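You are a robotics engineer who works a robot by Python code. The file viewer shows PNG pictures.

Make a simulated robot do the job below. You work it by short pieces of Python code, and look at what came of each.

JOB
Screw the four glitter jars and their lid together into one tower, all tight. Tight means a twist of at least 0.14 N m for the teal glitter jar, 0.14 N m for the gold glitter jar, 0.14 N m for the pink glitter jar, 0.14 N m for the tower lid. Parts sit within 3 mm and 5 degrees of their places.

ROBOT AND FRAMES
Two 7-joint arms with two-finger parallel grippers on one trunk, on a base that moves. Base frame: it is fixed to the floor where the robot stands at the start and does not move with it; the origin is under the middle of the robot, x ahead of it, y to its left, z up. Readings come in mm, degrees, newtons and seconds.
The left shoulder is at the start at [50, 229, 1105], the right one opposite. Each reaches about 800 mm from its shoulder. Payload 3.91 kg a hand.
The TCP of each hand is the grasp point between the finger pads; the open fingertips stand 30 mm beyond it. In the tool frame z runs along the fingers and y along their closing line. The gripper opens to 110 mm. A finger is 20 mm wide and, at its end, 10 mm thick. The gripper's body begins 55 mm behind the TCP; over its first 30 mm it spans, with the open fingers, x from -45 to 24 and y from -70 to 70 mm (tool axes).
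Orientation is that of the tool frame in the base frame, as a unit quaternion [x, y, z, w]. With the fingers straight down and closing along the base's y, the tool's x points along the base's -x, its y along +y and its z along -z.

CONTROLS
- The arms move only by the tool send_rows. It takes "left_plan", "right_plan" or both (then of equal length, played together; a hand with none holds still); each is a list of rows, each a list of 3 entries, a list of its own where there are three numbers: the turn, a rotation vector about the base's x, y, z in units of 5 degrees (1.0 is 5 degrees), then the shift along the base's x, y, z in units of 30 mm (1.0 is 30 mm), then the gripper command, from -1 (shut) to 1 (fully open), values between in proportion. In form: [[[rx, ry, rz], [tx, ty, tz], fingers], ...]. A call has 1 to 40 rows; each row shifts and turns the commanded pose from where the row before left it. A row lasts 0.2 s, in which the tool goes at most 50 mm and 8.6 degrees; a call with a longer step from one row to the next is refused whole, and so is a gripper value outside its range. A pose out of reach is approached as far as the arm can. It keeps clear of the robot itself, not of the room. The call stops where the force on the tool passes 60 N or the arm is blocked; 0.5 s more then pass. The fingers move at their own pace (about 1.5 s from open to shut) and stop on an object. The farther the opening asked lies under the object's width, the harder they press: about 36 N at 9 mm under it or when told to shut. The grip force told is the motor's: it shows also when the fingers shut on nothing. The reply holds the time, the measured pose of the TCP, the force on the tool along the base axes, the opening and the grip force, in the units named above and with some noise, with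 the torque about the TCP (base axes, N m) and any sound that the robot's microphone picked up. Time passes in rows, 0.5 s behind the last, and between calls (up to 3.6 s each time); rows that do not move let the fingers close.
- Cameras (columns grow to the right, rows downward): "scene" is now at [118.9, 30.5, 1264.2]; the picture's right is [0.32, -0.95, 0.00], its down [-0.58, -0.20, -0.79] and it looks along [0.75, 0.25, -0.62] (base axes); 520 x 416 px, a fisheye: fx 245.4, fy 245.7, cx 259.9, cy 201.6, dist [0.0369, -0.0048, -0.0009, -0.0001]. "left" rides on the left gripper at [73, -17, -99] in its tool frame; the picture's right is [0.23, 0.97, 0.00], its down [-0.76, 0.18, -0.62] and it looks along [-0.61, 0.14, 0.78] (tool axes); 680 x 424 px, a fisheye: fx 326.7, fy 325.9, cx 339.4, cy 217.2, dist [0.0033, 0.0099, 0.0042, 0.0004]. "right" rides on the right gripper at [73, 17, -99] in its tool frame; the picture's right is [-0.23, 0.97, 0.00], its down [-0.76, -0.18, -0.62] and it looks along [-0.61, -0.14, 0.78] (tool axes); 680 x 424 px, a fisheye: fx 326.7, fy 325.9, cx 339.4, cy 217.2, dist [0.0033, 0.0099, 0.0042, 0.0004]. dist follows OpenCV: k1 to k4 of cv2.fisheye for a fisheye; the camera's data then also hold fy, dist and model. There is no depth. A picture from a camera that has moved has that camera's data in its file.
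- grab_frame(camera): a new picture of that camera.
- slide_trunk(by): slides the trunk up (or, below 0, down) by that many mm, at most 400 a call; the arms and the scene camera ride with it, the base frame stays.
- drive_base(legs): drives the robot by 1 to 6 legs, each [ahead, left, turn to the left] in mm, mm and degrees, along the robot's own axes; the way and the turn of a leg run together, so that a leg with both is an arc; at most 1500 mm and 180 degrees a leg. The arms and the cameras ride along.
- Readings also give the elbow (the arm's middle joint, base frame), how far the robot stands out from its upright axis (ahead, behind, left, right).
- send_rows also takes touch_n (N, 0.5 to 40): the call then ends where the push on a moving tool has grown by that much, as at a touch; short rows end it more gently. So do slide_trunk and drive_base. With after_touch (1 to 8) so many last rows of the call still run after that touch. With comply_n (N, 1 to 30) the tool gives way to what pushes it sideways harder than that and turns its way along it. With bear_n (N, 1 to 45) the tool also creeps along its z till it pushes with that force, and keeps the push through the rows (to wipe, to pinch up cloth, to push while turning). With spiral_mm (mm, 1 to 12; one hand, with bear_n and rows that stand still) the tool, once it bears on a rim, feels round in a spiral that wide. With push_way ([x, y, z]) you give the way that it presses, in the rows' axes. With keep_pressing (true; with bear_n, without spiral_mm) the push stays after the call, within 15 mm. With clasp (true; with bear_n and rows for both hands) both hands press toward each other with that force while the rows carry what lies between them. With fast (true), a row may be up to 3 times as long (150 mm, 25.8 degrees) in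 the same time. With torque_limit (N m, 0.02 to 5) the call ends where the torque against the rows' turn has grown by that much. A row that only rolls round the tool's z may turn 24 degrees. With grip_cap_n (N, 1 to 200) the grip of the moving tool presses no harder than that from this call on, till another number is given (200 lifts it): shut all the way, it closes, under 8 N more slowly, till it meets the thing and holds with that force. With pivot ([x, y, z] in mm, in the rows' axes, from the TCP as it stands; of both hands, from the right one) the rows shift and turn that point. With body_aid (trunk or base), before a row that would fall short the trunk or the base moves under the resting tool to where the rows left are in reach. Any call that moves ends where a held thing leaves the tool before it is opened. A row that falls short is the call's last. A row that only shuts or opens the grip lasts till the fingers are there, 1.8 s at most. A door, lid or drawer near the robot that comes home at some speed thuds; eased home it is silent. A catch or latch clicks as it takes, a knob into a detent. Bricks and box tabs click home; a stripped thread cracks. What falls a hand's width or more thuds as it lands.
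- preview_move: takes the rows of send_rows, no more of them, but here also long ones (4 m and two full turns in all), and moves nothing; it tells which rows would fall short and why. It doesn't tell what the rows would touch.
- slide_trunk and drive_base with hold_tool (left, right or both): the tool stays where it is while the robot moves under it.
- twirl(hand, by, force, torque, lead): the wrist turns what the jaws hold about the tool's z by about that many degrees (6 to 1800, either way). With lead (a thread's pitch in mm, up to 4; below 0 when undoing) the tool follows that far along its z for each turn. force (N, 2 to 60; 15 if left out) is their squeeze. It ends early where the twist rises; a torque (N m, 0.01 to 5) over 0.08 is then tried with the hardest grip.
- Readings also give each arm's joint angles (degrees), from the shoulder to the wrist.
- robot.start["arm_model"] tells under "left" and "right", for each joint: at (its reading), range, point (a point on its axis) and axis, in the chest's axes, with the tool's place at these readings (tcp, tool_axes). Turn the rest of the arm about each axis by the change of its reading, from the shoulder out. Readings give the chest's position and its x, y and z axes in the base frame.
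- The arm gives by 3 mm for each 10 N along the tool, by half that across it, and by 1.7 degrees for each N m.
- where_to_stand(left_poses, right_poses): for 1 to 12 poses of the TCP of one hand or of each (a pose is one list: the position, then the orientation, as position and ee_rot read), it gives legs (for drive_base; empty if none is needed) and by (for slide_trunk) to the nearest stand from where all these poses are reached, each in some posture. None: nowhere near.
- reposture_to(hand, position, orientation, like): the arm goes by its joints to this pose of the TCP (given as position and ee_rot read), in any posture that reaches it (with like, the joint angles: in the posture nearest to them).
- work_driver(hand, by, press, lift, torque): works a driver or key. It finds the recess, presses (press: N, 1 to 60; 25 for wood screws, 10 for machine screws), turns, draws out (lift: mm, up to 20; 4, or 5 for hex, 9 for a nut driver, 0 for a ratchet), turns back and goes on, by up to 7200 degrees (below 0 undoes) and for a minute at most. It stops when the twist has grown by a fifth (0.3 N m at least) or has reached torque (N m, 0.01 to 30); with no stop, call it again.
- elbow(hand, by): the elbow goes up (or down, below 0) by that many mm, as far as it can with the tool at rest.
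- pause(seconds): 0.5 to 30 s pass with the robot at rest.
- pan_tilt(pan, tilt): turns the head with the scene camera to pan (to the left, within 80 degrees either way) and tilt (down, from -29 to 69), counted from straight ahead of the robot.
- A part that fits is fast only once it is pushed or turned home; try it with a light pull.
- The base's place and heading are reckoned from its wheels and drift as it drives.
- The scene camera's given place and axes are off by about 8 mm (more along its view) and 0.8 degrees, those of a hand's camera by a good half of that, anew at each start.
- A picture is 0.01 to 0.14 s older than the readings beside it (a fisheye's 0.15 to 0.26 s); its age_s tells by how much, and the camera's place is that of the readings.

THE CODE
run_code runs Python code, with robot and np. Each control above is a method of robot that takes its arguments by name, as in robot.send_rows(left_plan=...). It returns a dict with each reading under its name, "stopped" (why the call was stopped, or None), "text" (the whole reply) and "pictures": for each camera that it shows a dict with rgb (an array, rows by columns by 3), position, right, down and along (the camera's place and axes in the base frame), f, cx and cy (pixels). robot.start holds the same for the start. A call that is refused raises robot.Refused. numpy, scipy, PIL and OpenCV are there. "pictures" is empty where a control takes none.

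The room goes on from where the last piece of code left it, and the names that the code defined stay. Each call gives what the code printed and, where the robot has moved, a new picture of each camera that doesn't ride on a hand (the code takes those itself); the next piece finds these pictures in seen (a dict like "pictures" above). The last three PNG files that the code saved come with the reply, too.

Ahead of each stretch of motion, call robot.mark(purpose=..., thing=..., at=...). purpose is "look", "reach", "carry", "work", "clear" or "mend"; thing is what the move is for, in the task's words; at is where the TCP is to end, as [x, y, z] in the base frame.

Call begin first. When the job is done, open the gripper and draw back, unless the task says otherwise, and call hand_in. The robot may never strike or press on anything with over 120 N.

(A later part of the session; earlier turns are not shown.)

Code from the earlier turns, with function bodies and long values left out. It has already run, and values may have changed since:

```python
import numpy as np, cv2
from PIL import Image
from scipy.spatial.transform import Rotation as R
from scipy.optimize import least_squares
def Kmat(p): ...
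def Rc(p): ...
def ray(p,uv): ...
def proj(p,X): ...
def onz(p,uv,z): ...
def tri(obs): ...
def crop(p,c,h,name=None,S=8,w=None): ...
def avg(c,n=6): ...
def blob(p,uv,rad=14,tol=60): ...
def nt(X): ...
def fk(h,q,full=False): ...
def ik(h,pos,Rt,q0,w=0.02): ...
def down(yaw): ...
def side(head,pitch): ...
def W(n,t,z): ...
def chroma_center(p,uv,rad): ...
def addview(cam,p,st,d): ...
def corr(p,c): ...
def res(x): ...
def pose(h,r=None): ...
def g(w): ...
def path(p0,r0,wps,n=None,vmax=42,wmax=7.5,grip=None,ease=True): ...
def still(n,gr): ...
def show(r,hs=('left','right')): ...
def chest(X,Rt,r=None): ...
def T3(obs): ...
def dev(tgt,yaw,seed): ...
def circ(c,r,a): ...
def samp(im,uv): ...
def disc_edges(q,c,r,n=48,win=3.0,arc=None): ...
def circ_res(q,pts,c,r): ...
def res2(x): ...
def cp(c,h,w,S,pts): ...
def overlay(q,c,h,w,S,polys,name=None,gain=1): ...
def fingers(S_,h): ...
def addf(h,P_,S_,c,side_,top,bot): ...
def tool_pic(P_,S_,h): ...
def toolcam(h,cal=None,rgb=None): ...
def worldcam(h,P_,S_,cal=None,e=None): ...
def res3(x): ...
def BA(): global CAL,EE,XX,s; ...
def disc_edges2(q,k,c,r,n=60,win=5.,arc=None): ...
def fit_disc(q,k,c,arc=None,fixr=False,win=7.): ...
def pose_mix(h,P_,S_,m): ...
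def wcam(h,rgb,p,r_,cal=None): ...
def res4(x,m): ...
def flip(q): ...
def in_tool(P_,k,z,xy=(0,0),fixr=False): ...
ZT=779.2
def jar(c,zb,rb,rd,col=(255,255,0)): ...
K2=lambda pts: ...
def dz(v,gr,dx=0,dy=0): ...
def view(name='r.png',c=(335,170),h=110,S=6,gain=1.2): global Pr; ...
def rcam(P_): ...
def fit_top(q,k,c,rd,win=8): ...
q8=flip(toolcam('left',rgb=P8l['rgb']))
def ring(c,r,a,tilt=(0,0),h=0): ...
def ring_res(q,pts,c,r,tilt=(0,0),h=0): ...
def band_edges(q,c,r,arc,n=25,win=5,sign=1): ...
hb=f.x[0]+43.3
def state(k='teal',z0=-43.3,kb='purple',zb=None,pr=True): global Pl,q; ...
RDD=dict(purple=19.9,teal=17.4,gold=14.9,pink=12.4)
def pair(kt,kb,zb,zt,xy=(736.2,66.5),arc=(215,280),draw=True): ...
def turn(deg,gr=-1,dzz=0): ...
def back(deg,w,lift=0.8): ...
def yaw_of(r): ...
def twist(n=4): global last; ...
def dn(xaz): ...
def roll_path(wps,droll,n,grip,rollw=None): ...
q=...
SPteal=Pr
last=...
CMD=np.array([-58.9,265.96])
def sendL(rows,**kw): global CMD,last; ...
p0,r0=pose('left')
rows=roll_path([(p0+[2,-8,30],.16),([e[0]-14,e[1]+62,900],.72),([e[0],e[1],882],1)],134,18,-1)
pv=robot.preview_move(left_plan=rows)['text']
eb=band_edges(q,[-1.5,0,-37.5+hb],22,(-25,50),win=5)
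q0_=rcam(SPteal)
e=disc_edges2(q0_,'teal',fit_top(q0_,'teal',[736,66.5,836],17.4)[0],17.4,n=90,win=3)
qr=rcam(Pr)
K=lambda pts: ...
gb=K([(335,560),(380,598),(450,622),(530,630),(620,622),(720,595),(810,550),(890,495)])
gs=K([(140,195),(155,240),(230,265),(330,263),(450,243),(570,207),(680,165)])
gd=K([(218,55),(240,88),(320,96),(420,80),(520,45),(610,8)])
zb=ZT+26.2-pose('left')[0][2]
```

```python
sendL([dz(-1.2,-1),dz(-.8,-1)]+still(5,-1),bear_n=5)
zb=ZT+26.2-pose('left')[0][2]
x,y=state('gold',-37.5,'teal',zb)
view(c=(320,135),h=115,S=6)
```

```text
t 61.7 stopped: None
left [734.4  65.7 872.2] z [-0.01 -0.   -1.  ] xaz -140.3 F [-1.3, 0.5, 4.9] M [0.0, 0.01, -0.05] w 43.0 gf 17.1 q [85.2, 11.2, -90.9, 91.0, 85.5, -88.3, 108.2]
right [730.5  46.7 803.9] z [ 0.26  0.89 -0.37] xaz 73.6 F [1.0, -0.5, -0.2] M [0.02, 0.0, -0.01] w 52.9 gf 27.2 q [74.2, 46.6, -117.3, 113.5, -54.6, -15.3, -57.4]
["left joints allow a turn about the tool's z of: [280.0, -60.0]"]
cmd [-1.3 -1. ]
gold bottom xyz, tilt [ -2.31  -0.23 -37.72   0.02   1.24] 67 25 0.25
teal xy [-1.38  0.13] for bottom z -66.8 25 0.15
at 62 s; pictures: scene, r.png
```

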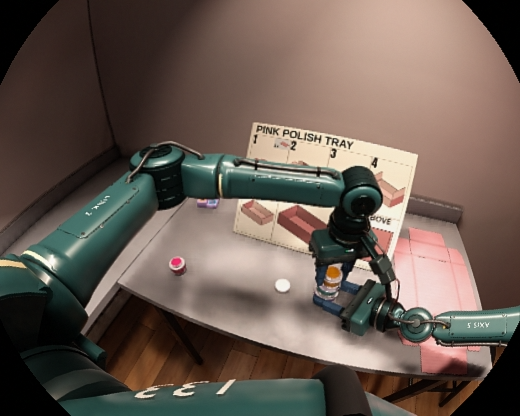

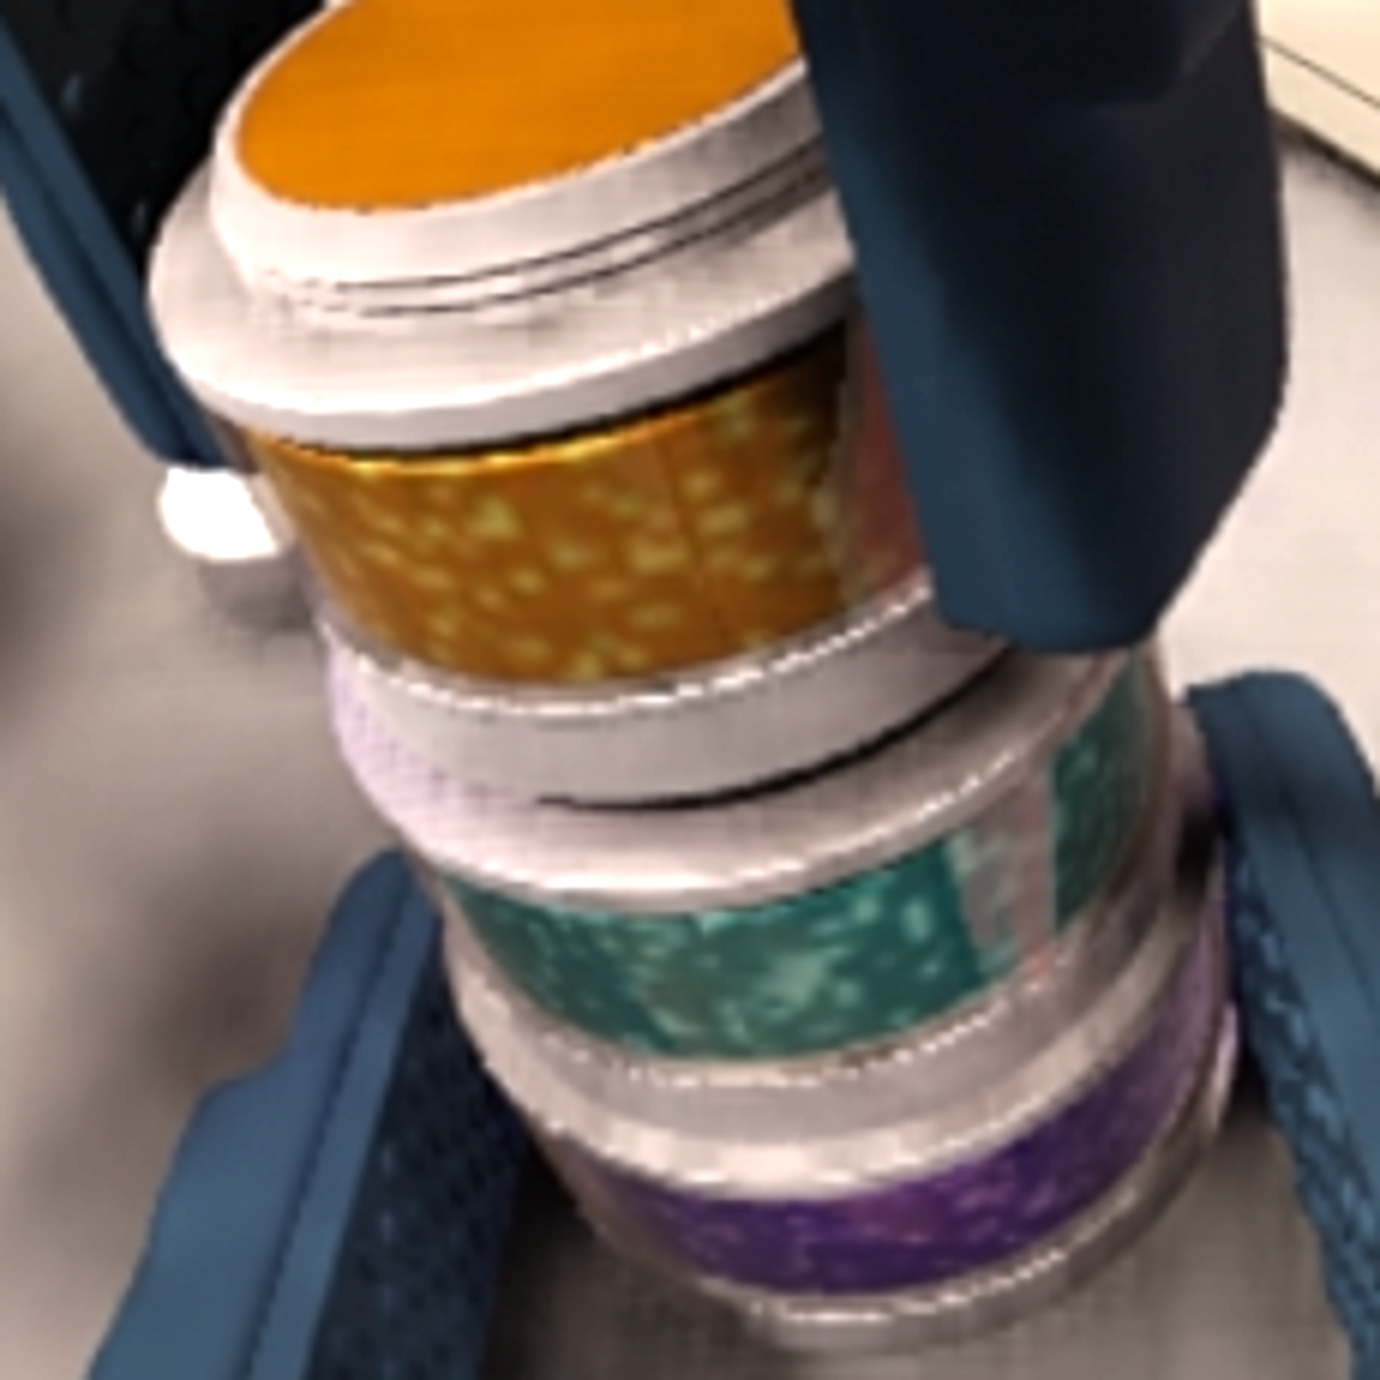

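```python
def ecc_rows(steps,off):
    """clockwise turn about an axis that lies at -off (base xy) from the TCP"""
    rows=[]; o=np.array([off[0],off[1],0.])
    for a in steps:
        o2=R.from_euler('z',-a,degrees=True).apply(o); rows.append([[0,0,-a/5],list(map(float,(o2-o)/30)),-1]); o=o2
    return rows
robot.mark(purpose='work',thing='gold glitter jar',at=[736.,66.,869.])
sendL(ecc_rows([4]+[8.5]*31+[4.5],[-1.2,-1.0]),bear_n=4,torque_limit=0.12)
view(c=(320,135),h=115,S=6)
```

```text
t 68.8 stopped: None
left [737.4  65.  871.4] z [-0. -0. -1.] xaz -52.2 F [-1.4, 0.3, 2.4] M [0.01, 0.05, 0.07] w 43.0 gf 17.2 q [85.1, 11.1, -91.1, 90.7, 85.4, -87.9, -164.0]
right [730.5  46.8 803.9] z [ 0.26  0.89 -0.38] xaz 73.8 F [0.8, -0.6, 0.0] M [0.02, 0.05, -0.04] w 52.9 gf 27.9 q [74.3, 46.5, -117.4, 113.5, -54.5, -15.4, -57.6]
["left joints allow a turn about the tool's z of: [0.0, -340.0]"]
cmd [ 0.86 -1.23]
at 69 s; pictures: scene, r.png
```

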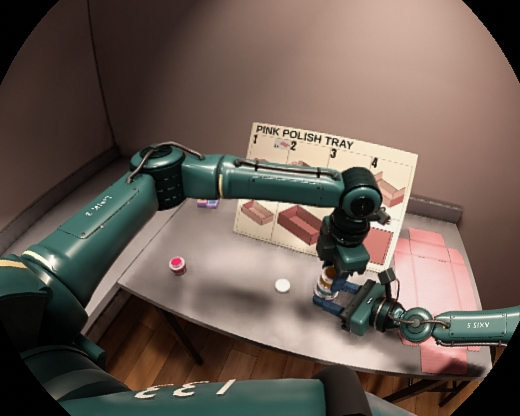

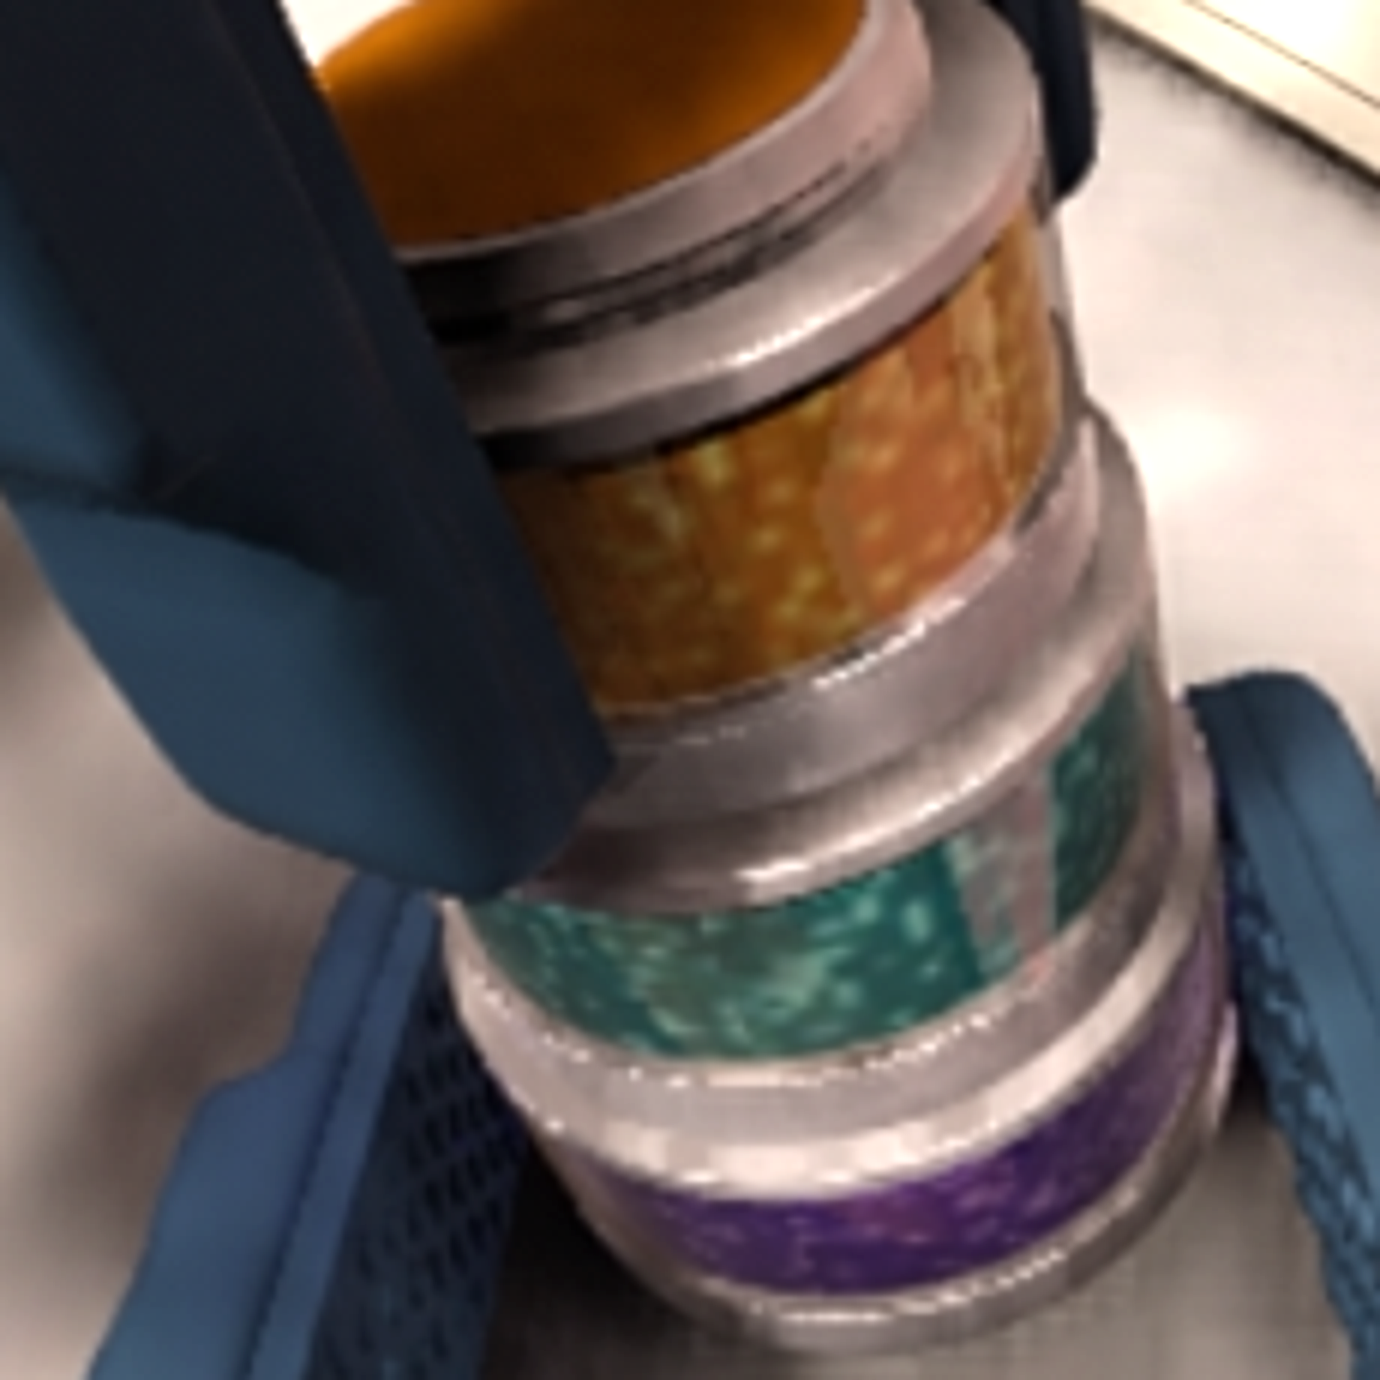

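```python
def back2(deg,w,shift,lift=0.8):
    n=int(np.ceil((deg-16)/23.5))
    r1=turn(-8,g(w),lift); r1[1][0]=float(shift[0]/30); r1[1][1]=float(shift[1]/30)
    return [[[0,0,0],[0,0,0],g(w)],r1]+[turn(-(deg-16)/n,g(w))]*n+[turn(-8,g(w)),[[0,0,0],[0,0,0],g(w)],[[0,0,0],[0,0,0],-1]]
sendL(back2(290,53,np.array([-.2,0])-CMD),grip_cap_n=13)
zb=ZT+26.2-pose('left')[0][2]
x,y=state('gold',-37,'teal',zb)
```

```text
t 73.8 stopped: None
left [737.4  66.5 871.3] z [-0.01  0.   -1.  ] xaz -121.7 F [-0.9, 0.0, 0.4] M [0.02, 0.01, 0.02] w 43.0 gf 10.9 q [74.4, 10.1, -78.6, 90.5, 74.8, -98.8, 124.5]
right [730.5  46.6 804.2] z [ 0.26  0.89 -0.38] xaz 73.7 F [0.8, -0.3, 0.0] M [0.0, 0.05, -0.03] w 52.9 gf 27.9 q [74.1, 46.6, -117.3, 113.4, -54.7, -15.2, -57.4]
["left joints allow a turn about the tool's z of: [290.0, -50.0]"]
cmd [-0.2  0. ]
gold bottom xyz, tilt [ -1.95   0.18 -36.61   1.11   3.58] 53 25 0.57
teal xy [-0.21 -0.11] for bottom z -65.9 25 0.14
at 74 s; pictures: scene
```

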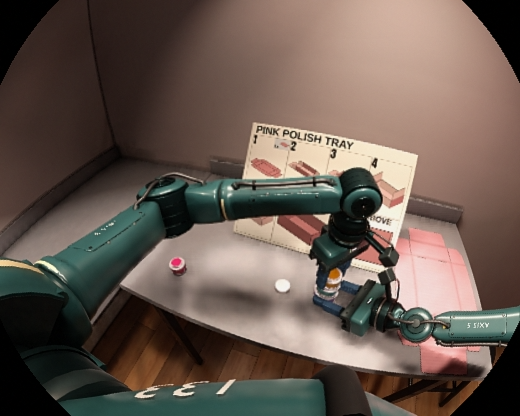

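```python
overlay(q,(340,165),90,100,6,jar([0,0],-37.3,22,14.9,(255,0,0))+jar(y,zb,24.5,17.4),'l.png',gain=1.1); view(c=(320,135),h=115,S=6)
```

```text
at 74 s; pictures: l.png, r.png
```

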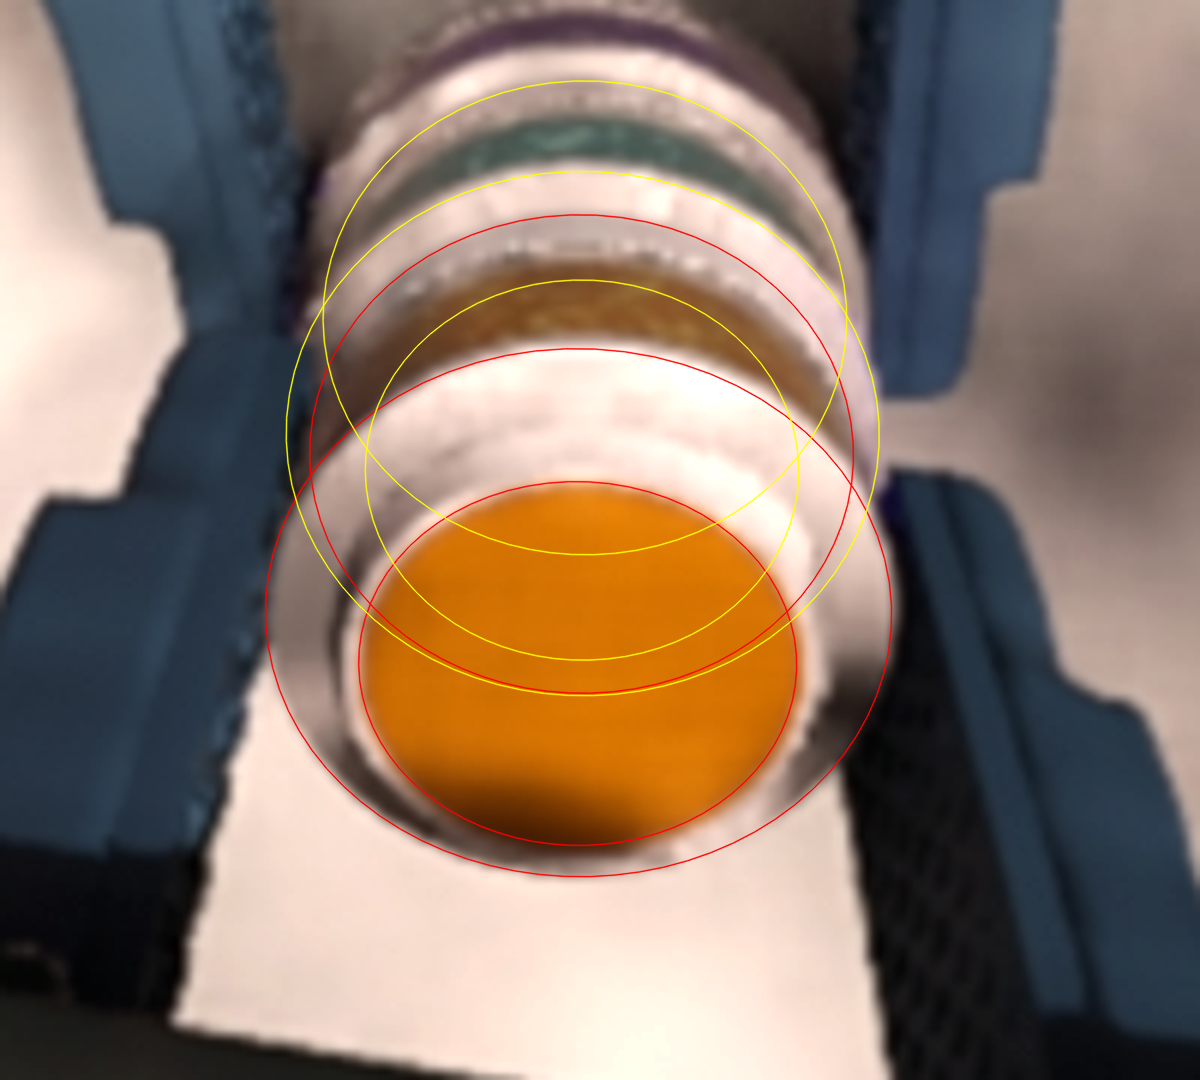

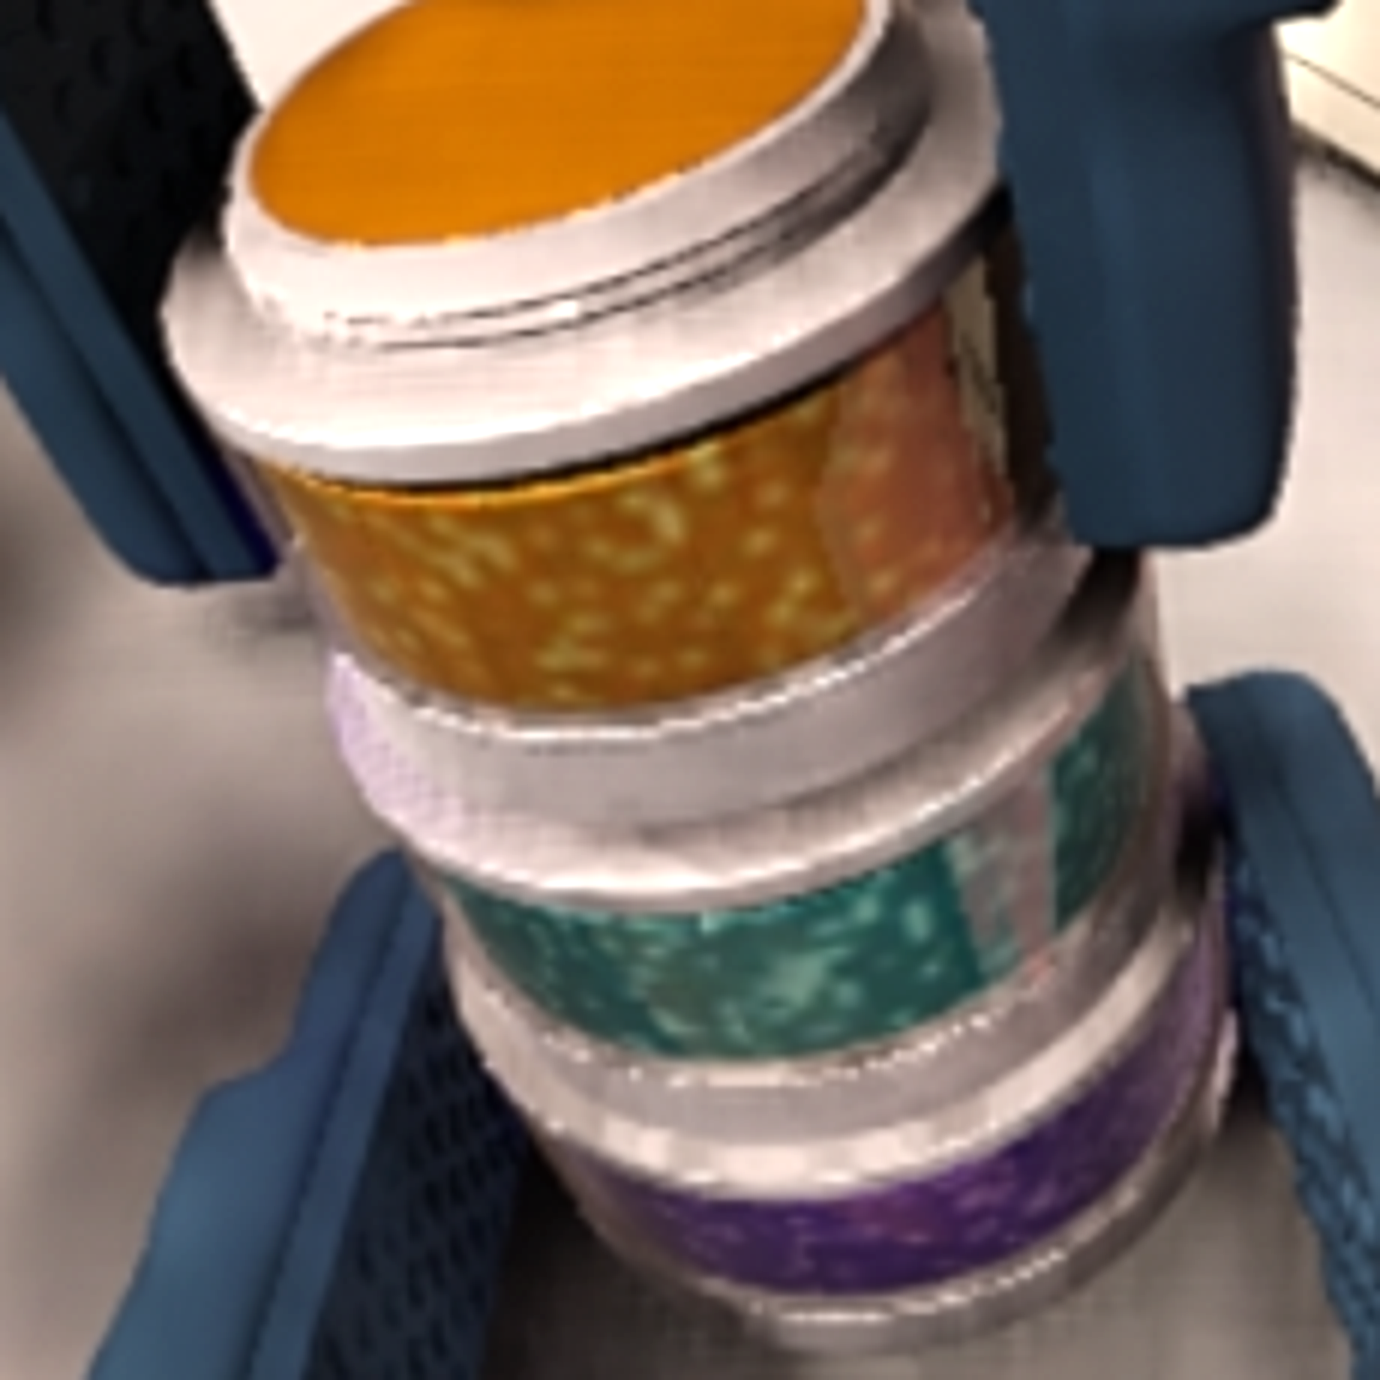

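```python
a0=yaw_of(last)
sendL([turn(6)]+[turn(11)]*20+[turn(7)]+[turn(3.5)]*15,bear_n=3,torque_limit=0.16)
print('turned',(a0-yaw_of(last))%360)
twist(3); view(c=(320,135),h=115,S=6)
```

```text
t 80.5 stopped: stopped in row 29 (left hand): the torque grew by the amount asked; the commanded pose is now the measured one
left [737.1  66.9 869.5] z [-0.   -0.01 -1.  ] xaz -15.9 F [-0.4, -0.1, 0.5] M [-0.01, -0.01, -0.07] w 43.0 gf 10.0 q [81.5, 11.6, -87.5, 91.1, 82.0, -90.5, -127.9]
right [730.5  47.1 803.7] z [ 0.26  0.89 -0.38] xaz 73.6 F [1.1, 0.0, 0.5] M [0.0, 0.02, 0.1] w 52.9 gf 28.0 q [74.2, 46.4, -117.4, 113.4, -54.5, -15.4, -57.5]
["left joints allow a turn about the tool's z of: [40.0, -310.0]", 'stopped in row 29 (left hand): the torque grew by the amount asked; the commanded pose is now the measured one']
cmd [-0.2  0. ]
turned 254.18011986491632
left Mz [-0.09 -0.12 -0.08] mean -0.097 right [-0.05 -0.09 -0.09] mean -0.076 F [-0.63  0.53  0.4 ] Mxy [-0.01 -0.02]
at 82 s; pictures: scene, r.png
```

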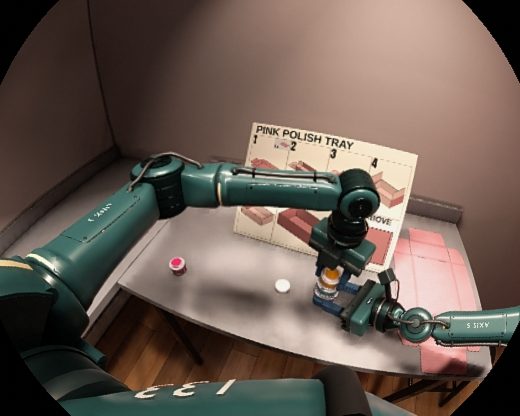

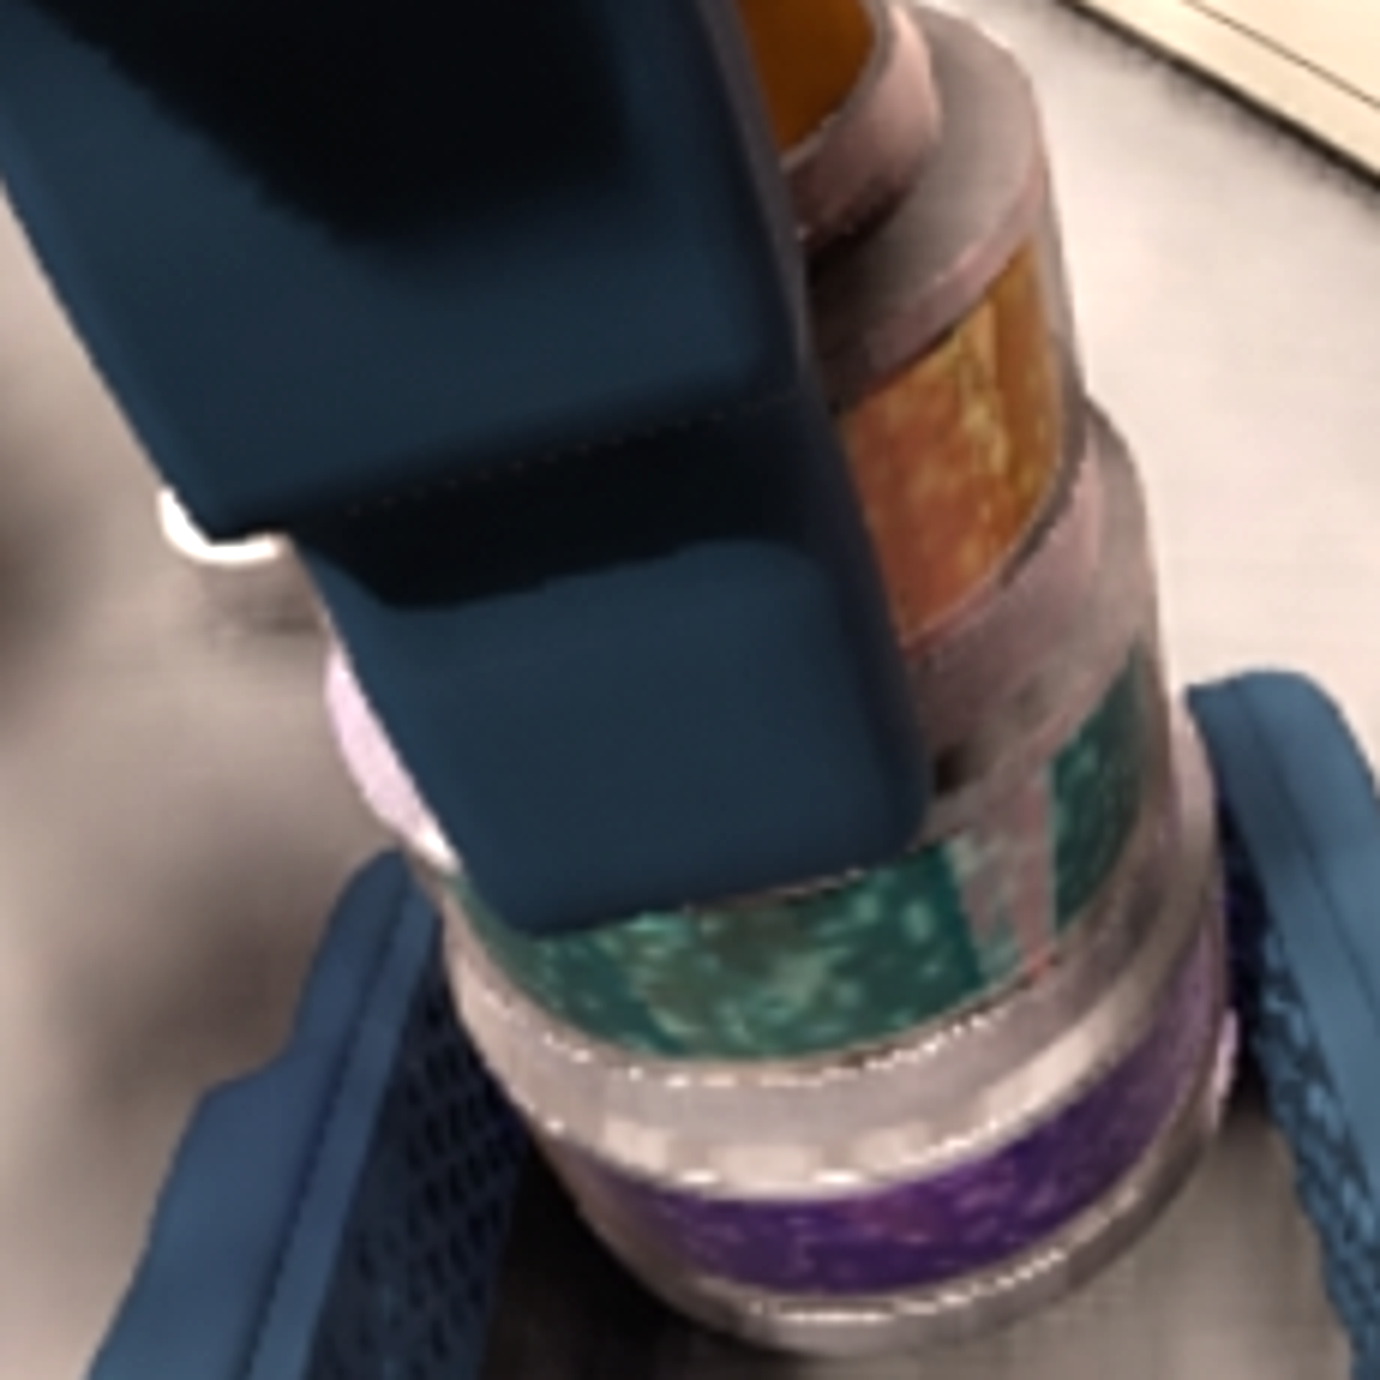

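```python
sendL([turn(2)]*3,torque_limit=0.45); twist(3)
```

```text
t 82.9 stopped: None
left [737.3  66.7 869.4] z [ 0.   -0.01 -1.  ] xaz -21.1 F [0.2, 0.6, 0.5] M [0.01, -0.04, 0.16] w 43.0 gf 10.5 q [81.6, 11.5, -87.7, 91.1, 82.0, -90.4, -133.3]
right [730.7  46.9 803.6] z [ 0.27  0.89 -0.37] xaz 73.4 F [-0.8, -0.3, 0.4] M [0.03, -0.01, -0.19] w 52.9 gf 27.6 q [74.5, 46.3, -117.9, 113.6, -53.9, -16.3, -57.9]
["left joints allow a turn about the tool's z of: [30.0, -310.0]"]
cmd [-0.2  0. ]
left Mz [0.19 0.19 0.17] mean 0.183 right [0.2  0.17 0.19] mean 0.188 F [ 0.53 -0.5   0.23] Mxy [ 0.01 -0.01]
at 84 s; pictures: scene
```

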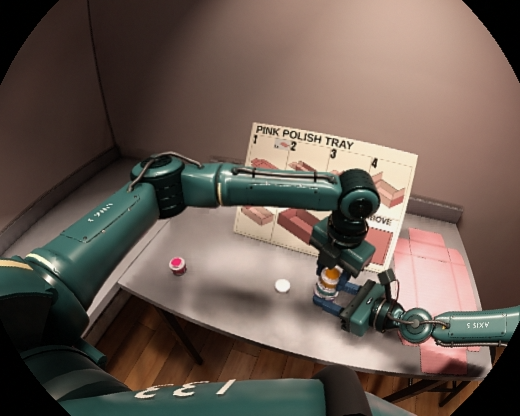

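```python
Pa=avg('right',4); La=avg('left',4)
sendL([turn(1.5)]*4,torque_limit=0.15,grip_cap_n=18); twist(3)
Pb=avg('right',4); Lb=avg('left',4)
Image.fromarray(np.hstack([overlay(P_,(345,165),70,60,6,[],gain=1.3) for P_ in (Pa,Pb)])).save('r.png')
Image.fromarray(np.hstack([overlay(P_,(340,150),70,60,6,[],gain=1.3) for P_ in (La,Lb)])).save('l.png')
```

```text
t 85.4 stopped: None
left [737.4  66.7 869.3] z [-0.   -0.01 -1.  ] xaz -27.1 F [-0.7, 0.4, -0.2] M [-0.01, 0.0, 0.24] w 42.5 gf 17.0 q [81.7, 11.5, -87.8, 91.0, 82.1, -90.4, -139.3]
right [730.7  46.9 803.6] z [ 0.27  0.89 -0.37] xaz 73.4 F [-0.7, 1.4, -0.1] M [-0.01, -0.03, -0.18] w 52.9 gf 27.1 q [74.4, 46.3, -117.9, 113.6, -53.8, -16.3, -57.9]
["left joints allow a turn about the tool's z of: [30.0, -320.0]"]
cmd [-0.2  0. ]
left Mz [0.2  0.21 0.21] mean 0.207 right [0.23 0.22 0.18] mean 0.210 F [0.6  0.13 0.6 ] Mxy [0.01 0.  ]
at 87 s; pictures: scene, r.png, l.png
```

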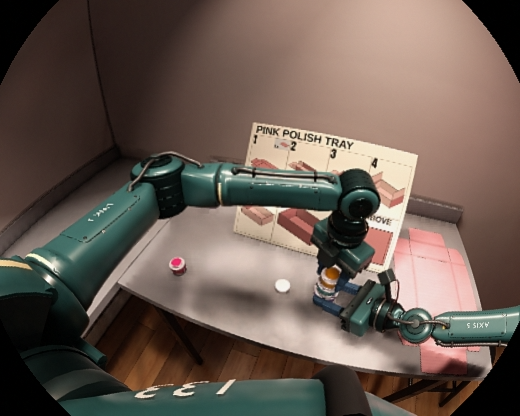

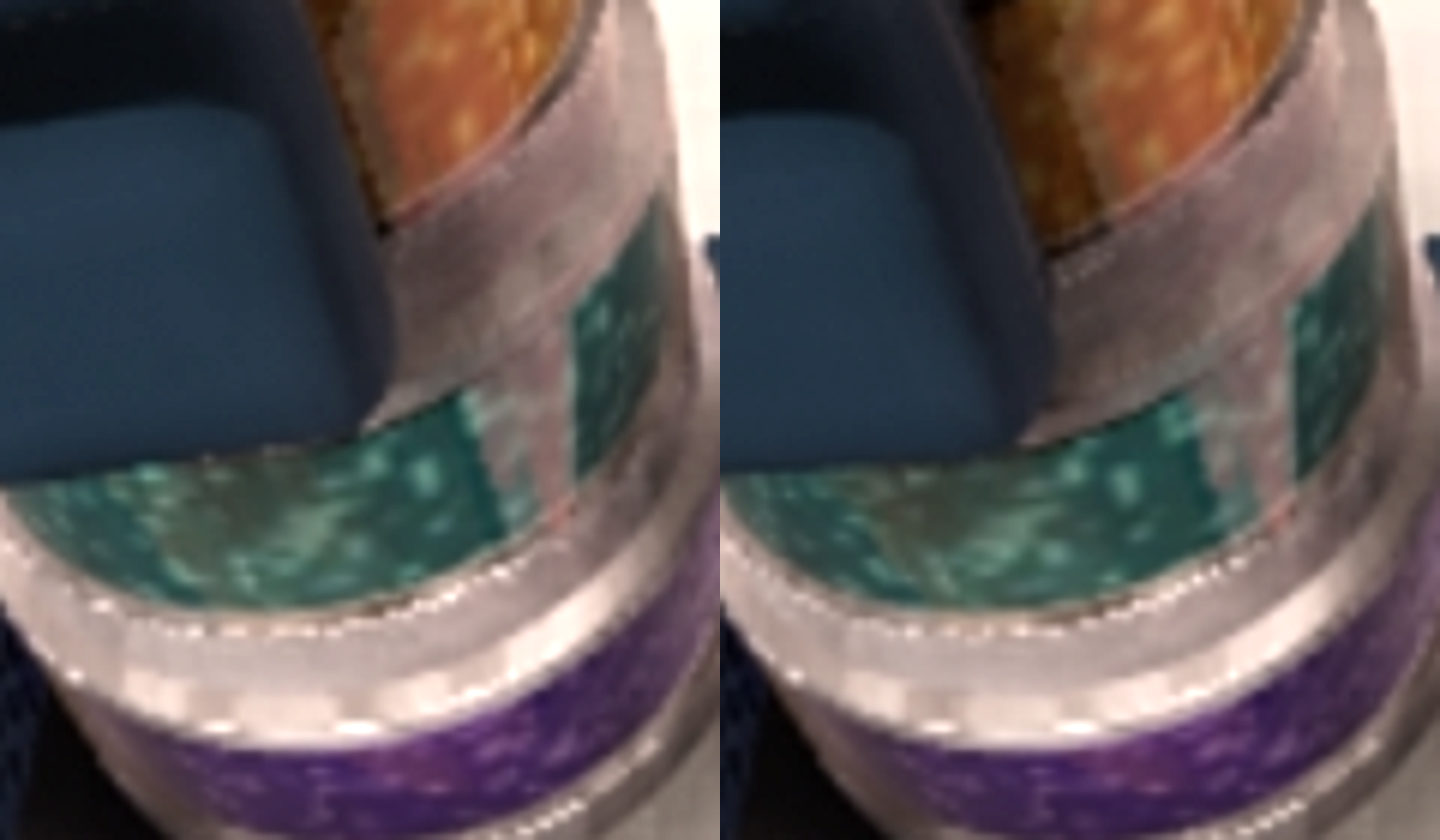

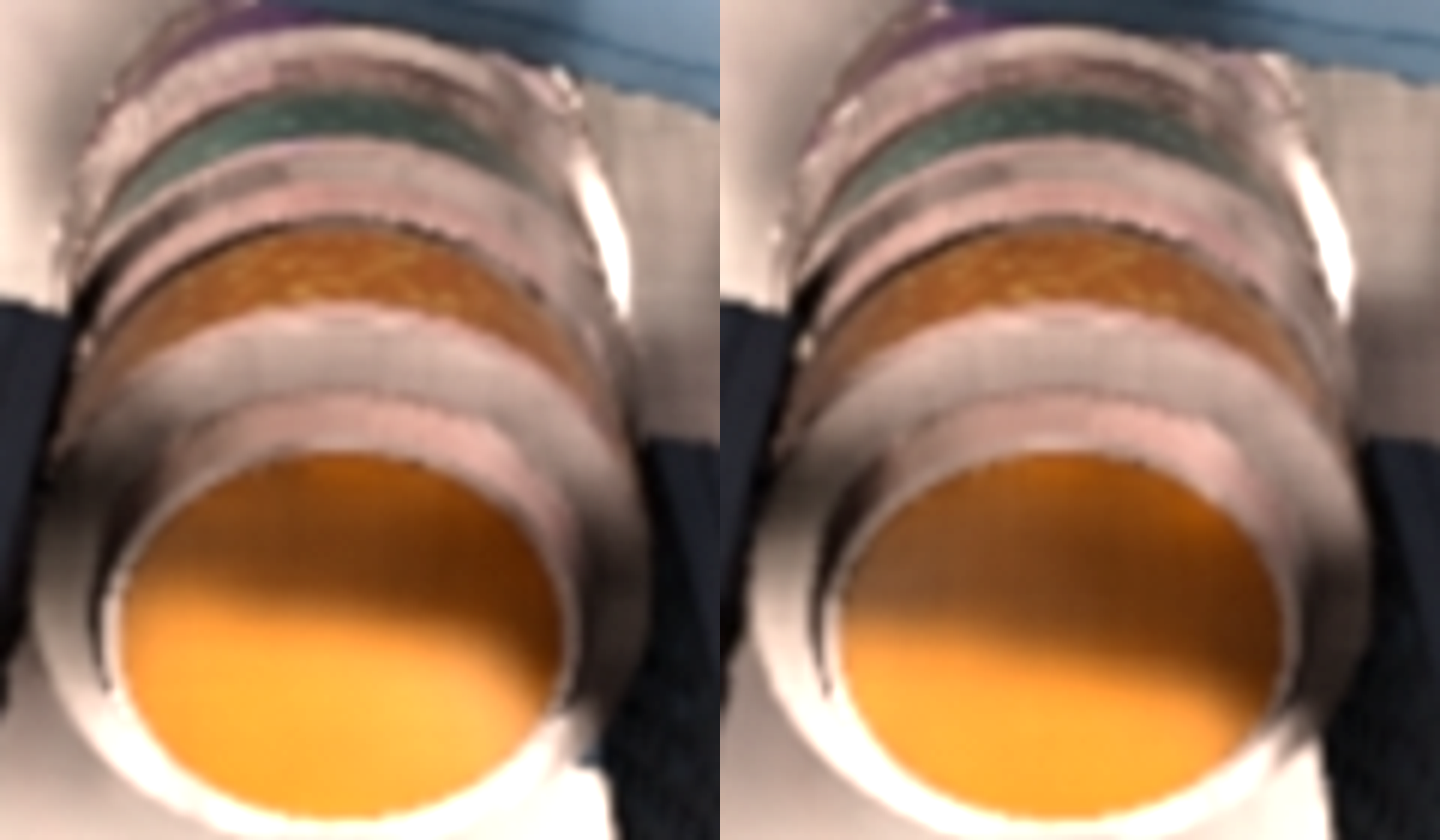

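```python
def disc_edges3(q,c,r,n=90,win=5.):
    """edge of the coloured disc by saturation, so that shadows matter little"""
    im=q['rgb'].astype(float); a=np.linspace(0,2*np.pi,n,endpoint=False)
    pts=proj(q,circ(c,r,a)); tg=proj(q,circ(c,r,a+.01))-pts; cc=proj(q,c)[0]; out=[]
    for u,t in zip(pts,tg):
        nn=np.array([t[1],-t[0]]); nn/=np.linalg.norm(nn); nn*=np.sign(nn@(u-cc))
        s_=np.arange(-win,win+.01,.25); uv=u+np.outer(s_,nn)
        if uv.min()<1 or uv[:,0].max()>im.shape[1]-2 or uv[:,1].max()>im.shape[0]-2: continue
        v=samp(im,uv); L=v.min(1)/(v.max(1)+3)
        gr=np.convolve(np.gradient(L),np.ones(3)/3,'same'); i=np.argmax(gr)
        if i<4 or i>len(L)-5: continue
        i0=max(i-9,0); lo=L[i0]; hi=L[i:i+10].max()
        if hi-lo<.2 or v[i0].max()<50: continue
        th_=(lo+hi)/2; j=i0+np.argmax(L[i0:]>th_)
        out.append(uv[j-1]+(uv[j]-uv[j-1])*(th_-L[j-1])/(L[j]-L[j-1]))
    return np.array(out)
def disc3(q,k,z,xy=(0,0),win=9):
    x=np.array([xy[0],xy[1],RDD[k]])
    for w_ in (win,5,4):
        e=disc_edges3(q,[x[0],x[1],z],x[2],win=w_); f=least_squares(lambda x:circ_res(q,e,[x[0],x[1],z],x[2]),x,loss='soft_l1',f_scale=.3); x=f.x
    return x,len(e),f.fun.std().round(2)
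print('check teal in hand',disc3(q8,'teal',-13.3)); print('check gold',disc3(flip(toolcam('left',rgb=Lb['rgb'])),'gold',-7.3))
p0,r0=pose('left')
robot.mark(purpose='clear',thing='gold glitter jar',at=list(map(float,p0+[0,0,35])))
sendL([[[0,0,0],[0,0,0],g(57)],dz(12,g(57)),dz(20,g(57))],grip_cap_n=20)
p0,r0=pose('left'); ax=p0[:2]-CMD; G=ax+[-114.7,331.9]
rows=roll_path([(p0+[-5,16,6],.11),([665,290,895],.70),([G[0],G[1],855],1)],124,17,g(57))
pv=robot.preview_move(left_plan=rows)['text']; print(pv)
if pv.startswith('every'):
    robot.mark(purpose='reach',thing='pink glitter jar',at=[float(G[0]),float(G[1]),816.5])
    sendL(rows)
    Pl=avg('left'); q=flip(toolcam('left',rgb=Pl['rgb']))
    z=pose('left')[0][2]-ZT-30
    for zz in (z-1,z,z+1): print(zz,disc3(q,'pink',-zz))
    overlay(q,(340,140),90,120,5,jar([0,0],-z-30,19.5,12.4,(255,255,0)),'l.png'); view(c=(320,135),h=115); SPgold=Pr
```

```text
check teal in hand (array([ 0.08, -0.02, 16.98]), 79, np.float64(0.12))
check gold (array([-0.29, -0.26, 15.09]), 90, np.float64(0.16))
t 88.2 stopped: None
left [736.2  65.  902.4] z [-0.   -0.01 -1.  ] xaz -27.8 F [-0.1, -0.9, -0.7] M [0.02, 0.0, 0.0] w 56.7 gf 0.0 q [84.5, 11.5, -85.1, 91.9, 84.9, -93.6, -139.2]
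right [730.6  47.  803.6] z [ 0.26  0.89 -0.38] xaz 73.4 F [-1.2, -0.6, 0.3] M [0.01, -0.03, 0.01] w 52.9 gf 27.7 q [74.2, 46.4, -117.5, 113.4, -54.3, -15.7, -57.6]
["left joints allow a turn about the tool's z of: [30.0, -310.0]"]
cmd [-0.2  0. ]
every row is in reach
t 92.0 stopped: None
left [621.4 400.3 853. ] z [ 0.01 -0.   -1.  ] xaz 96.3 F [-0.3, -1.1, 0.0] M [0.01, -0.02, -0.01] w 56.7 gf 0.1 q [73.0, 73.8, -81.4, 117.5, 82.0, -84.7, -51.6]
right [730.6  47.  803.7] z [ 0.26  0.89 -0.38] xaz 73.4 F [0.3, 0.8, -0.3] M [0.02, 0.0, 0.0] w 52.9 gf 28.1 q [74.9, 46.5, -117.9, 113.8, -53.7, -15.8, -57.9]
["left joints allow a turn about the tool's z of: [120.0, -220.0]"]
cmd [-114.7  331.9]
42.799999999999955 (array([-1.19, -1.07, 12.36]), 90, np.float64(0.14))
43.799999999999955 (array([-1.69, -1.18, 12.44]), 90, np.float64(0.14))
44.799999999999955 (array([-2.2 , -1.3 , 12.53]), 90, np.float64(0.14))
at 92 s; pictures: scene, l.png, r.png
```

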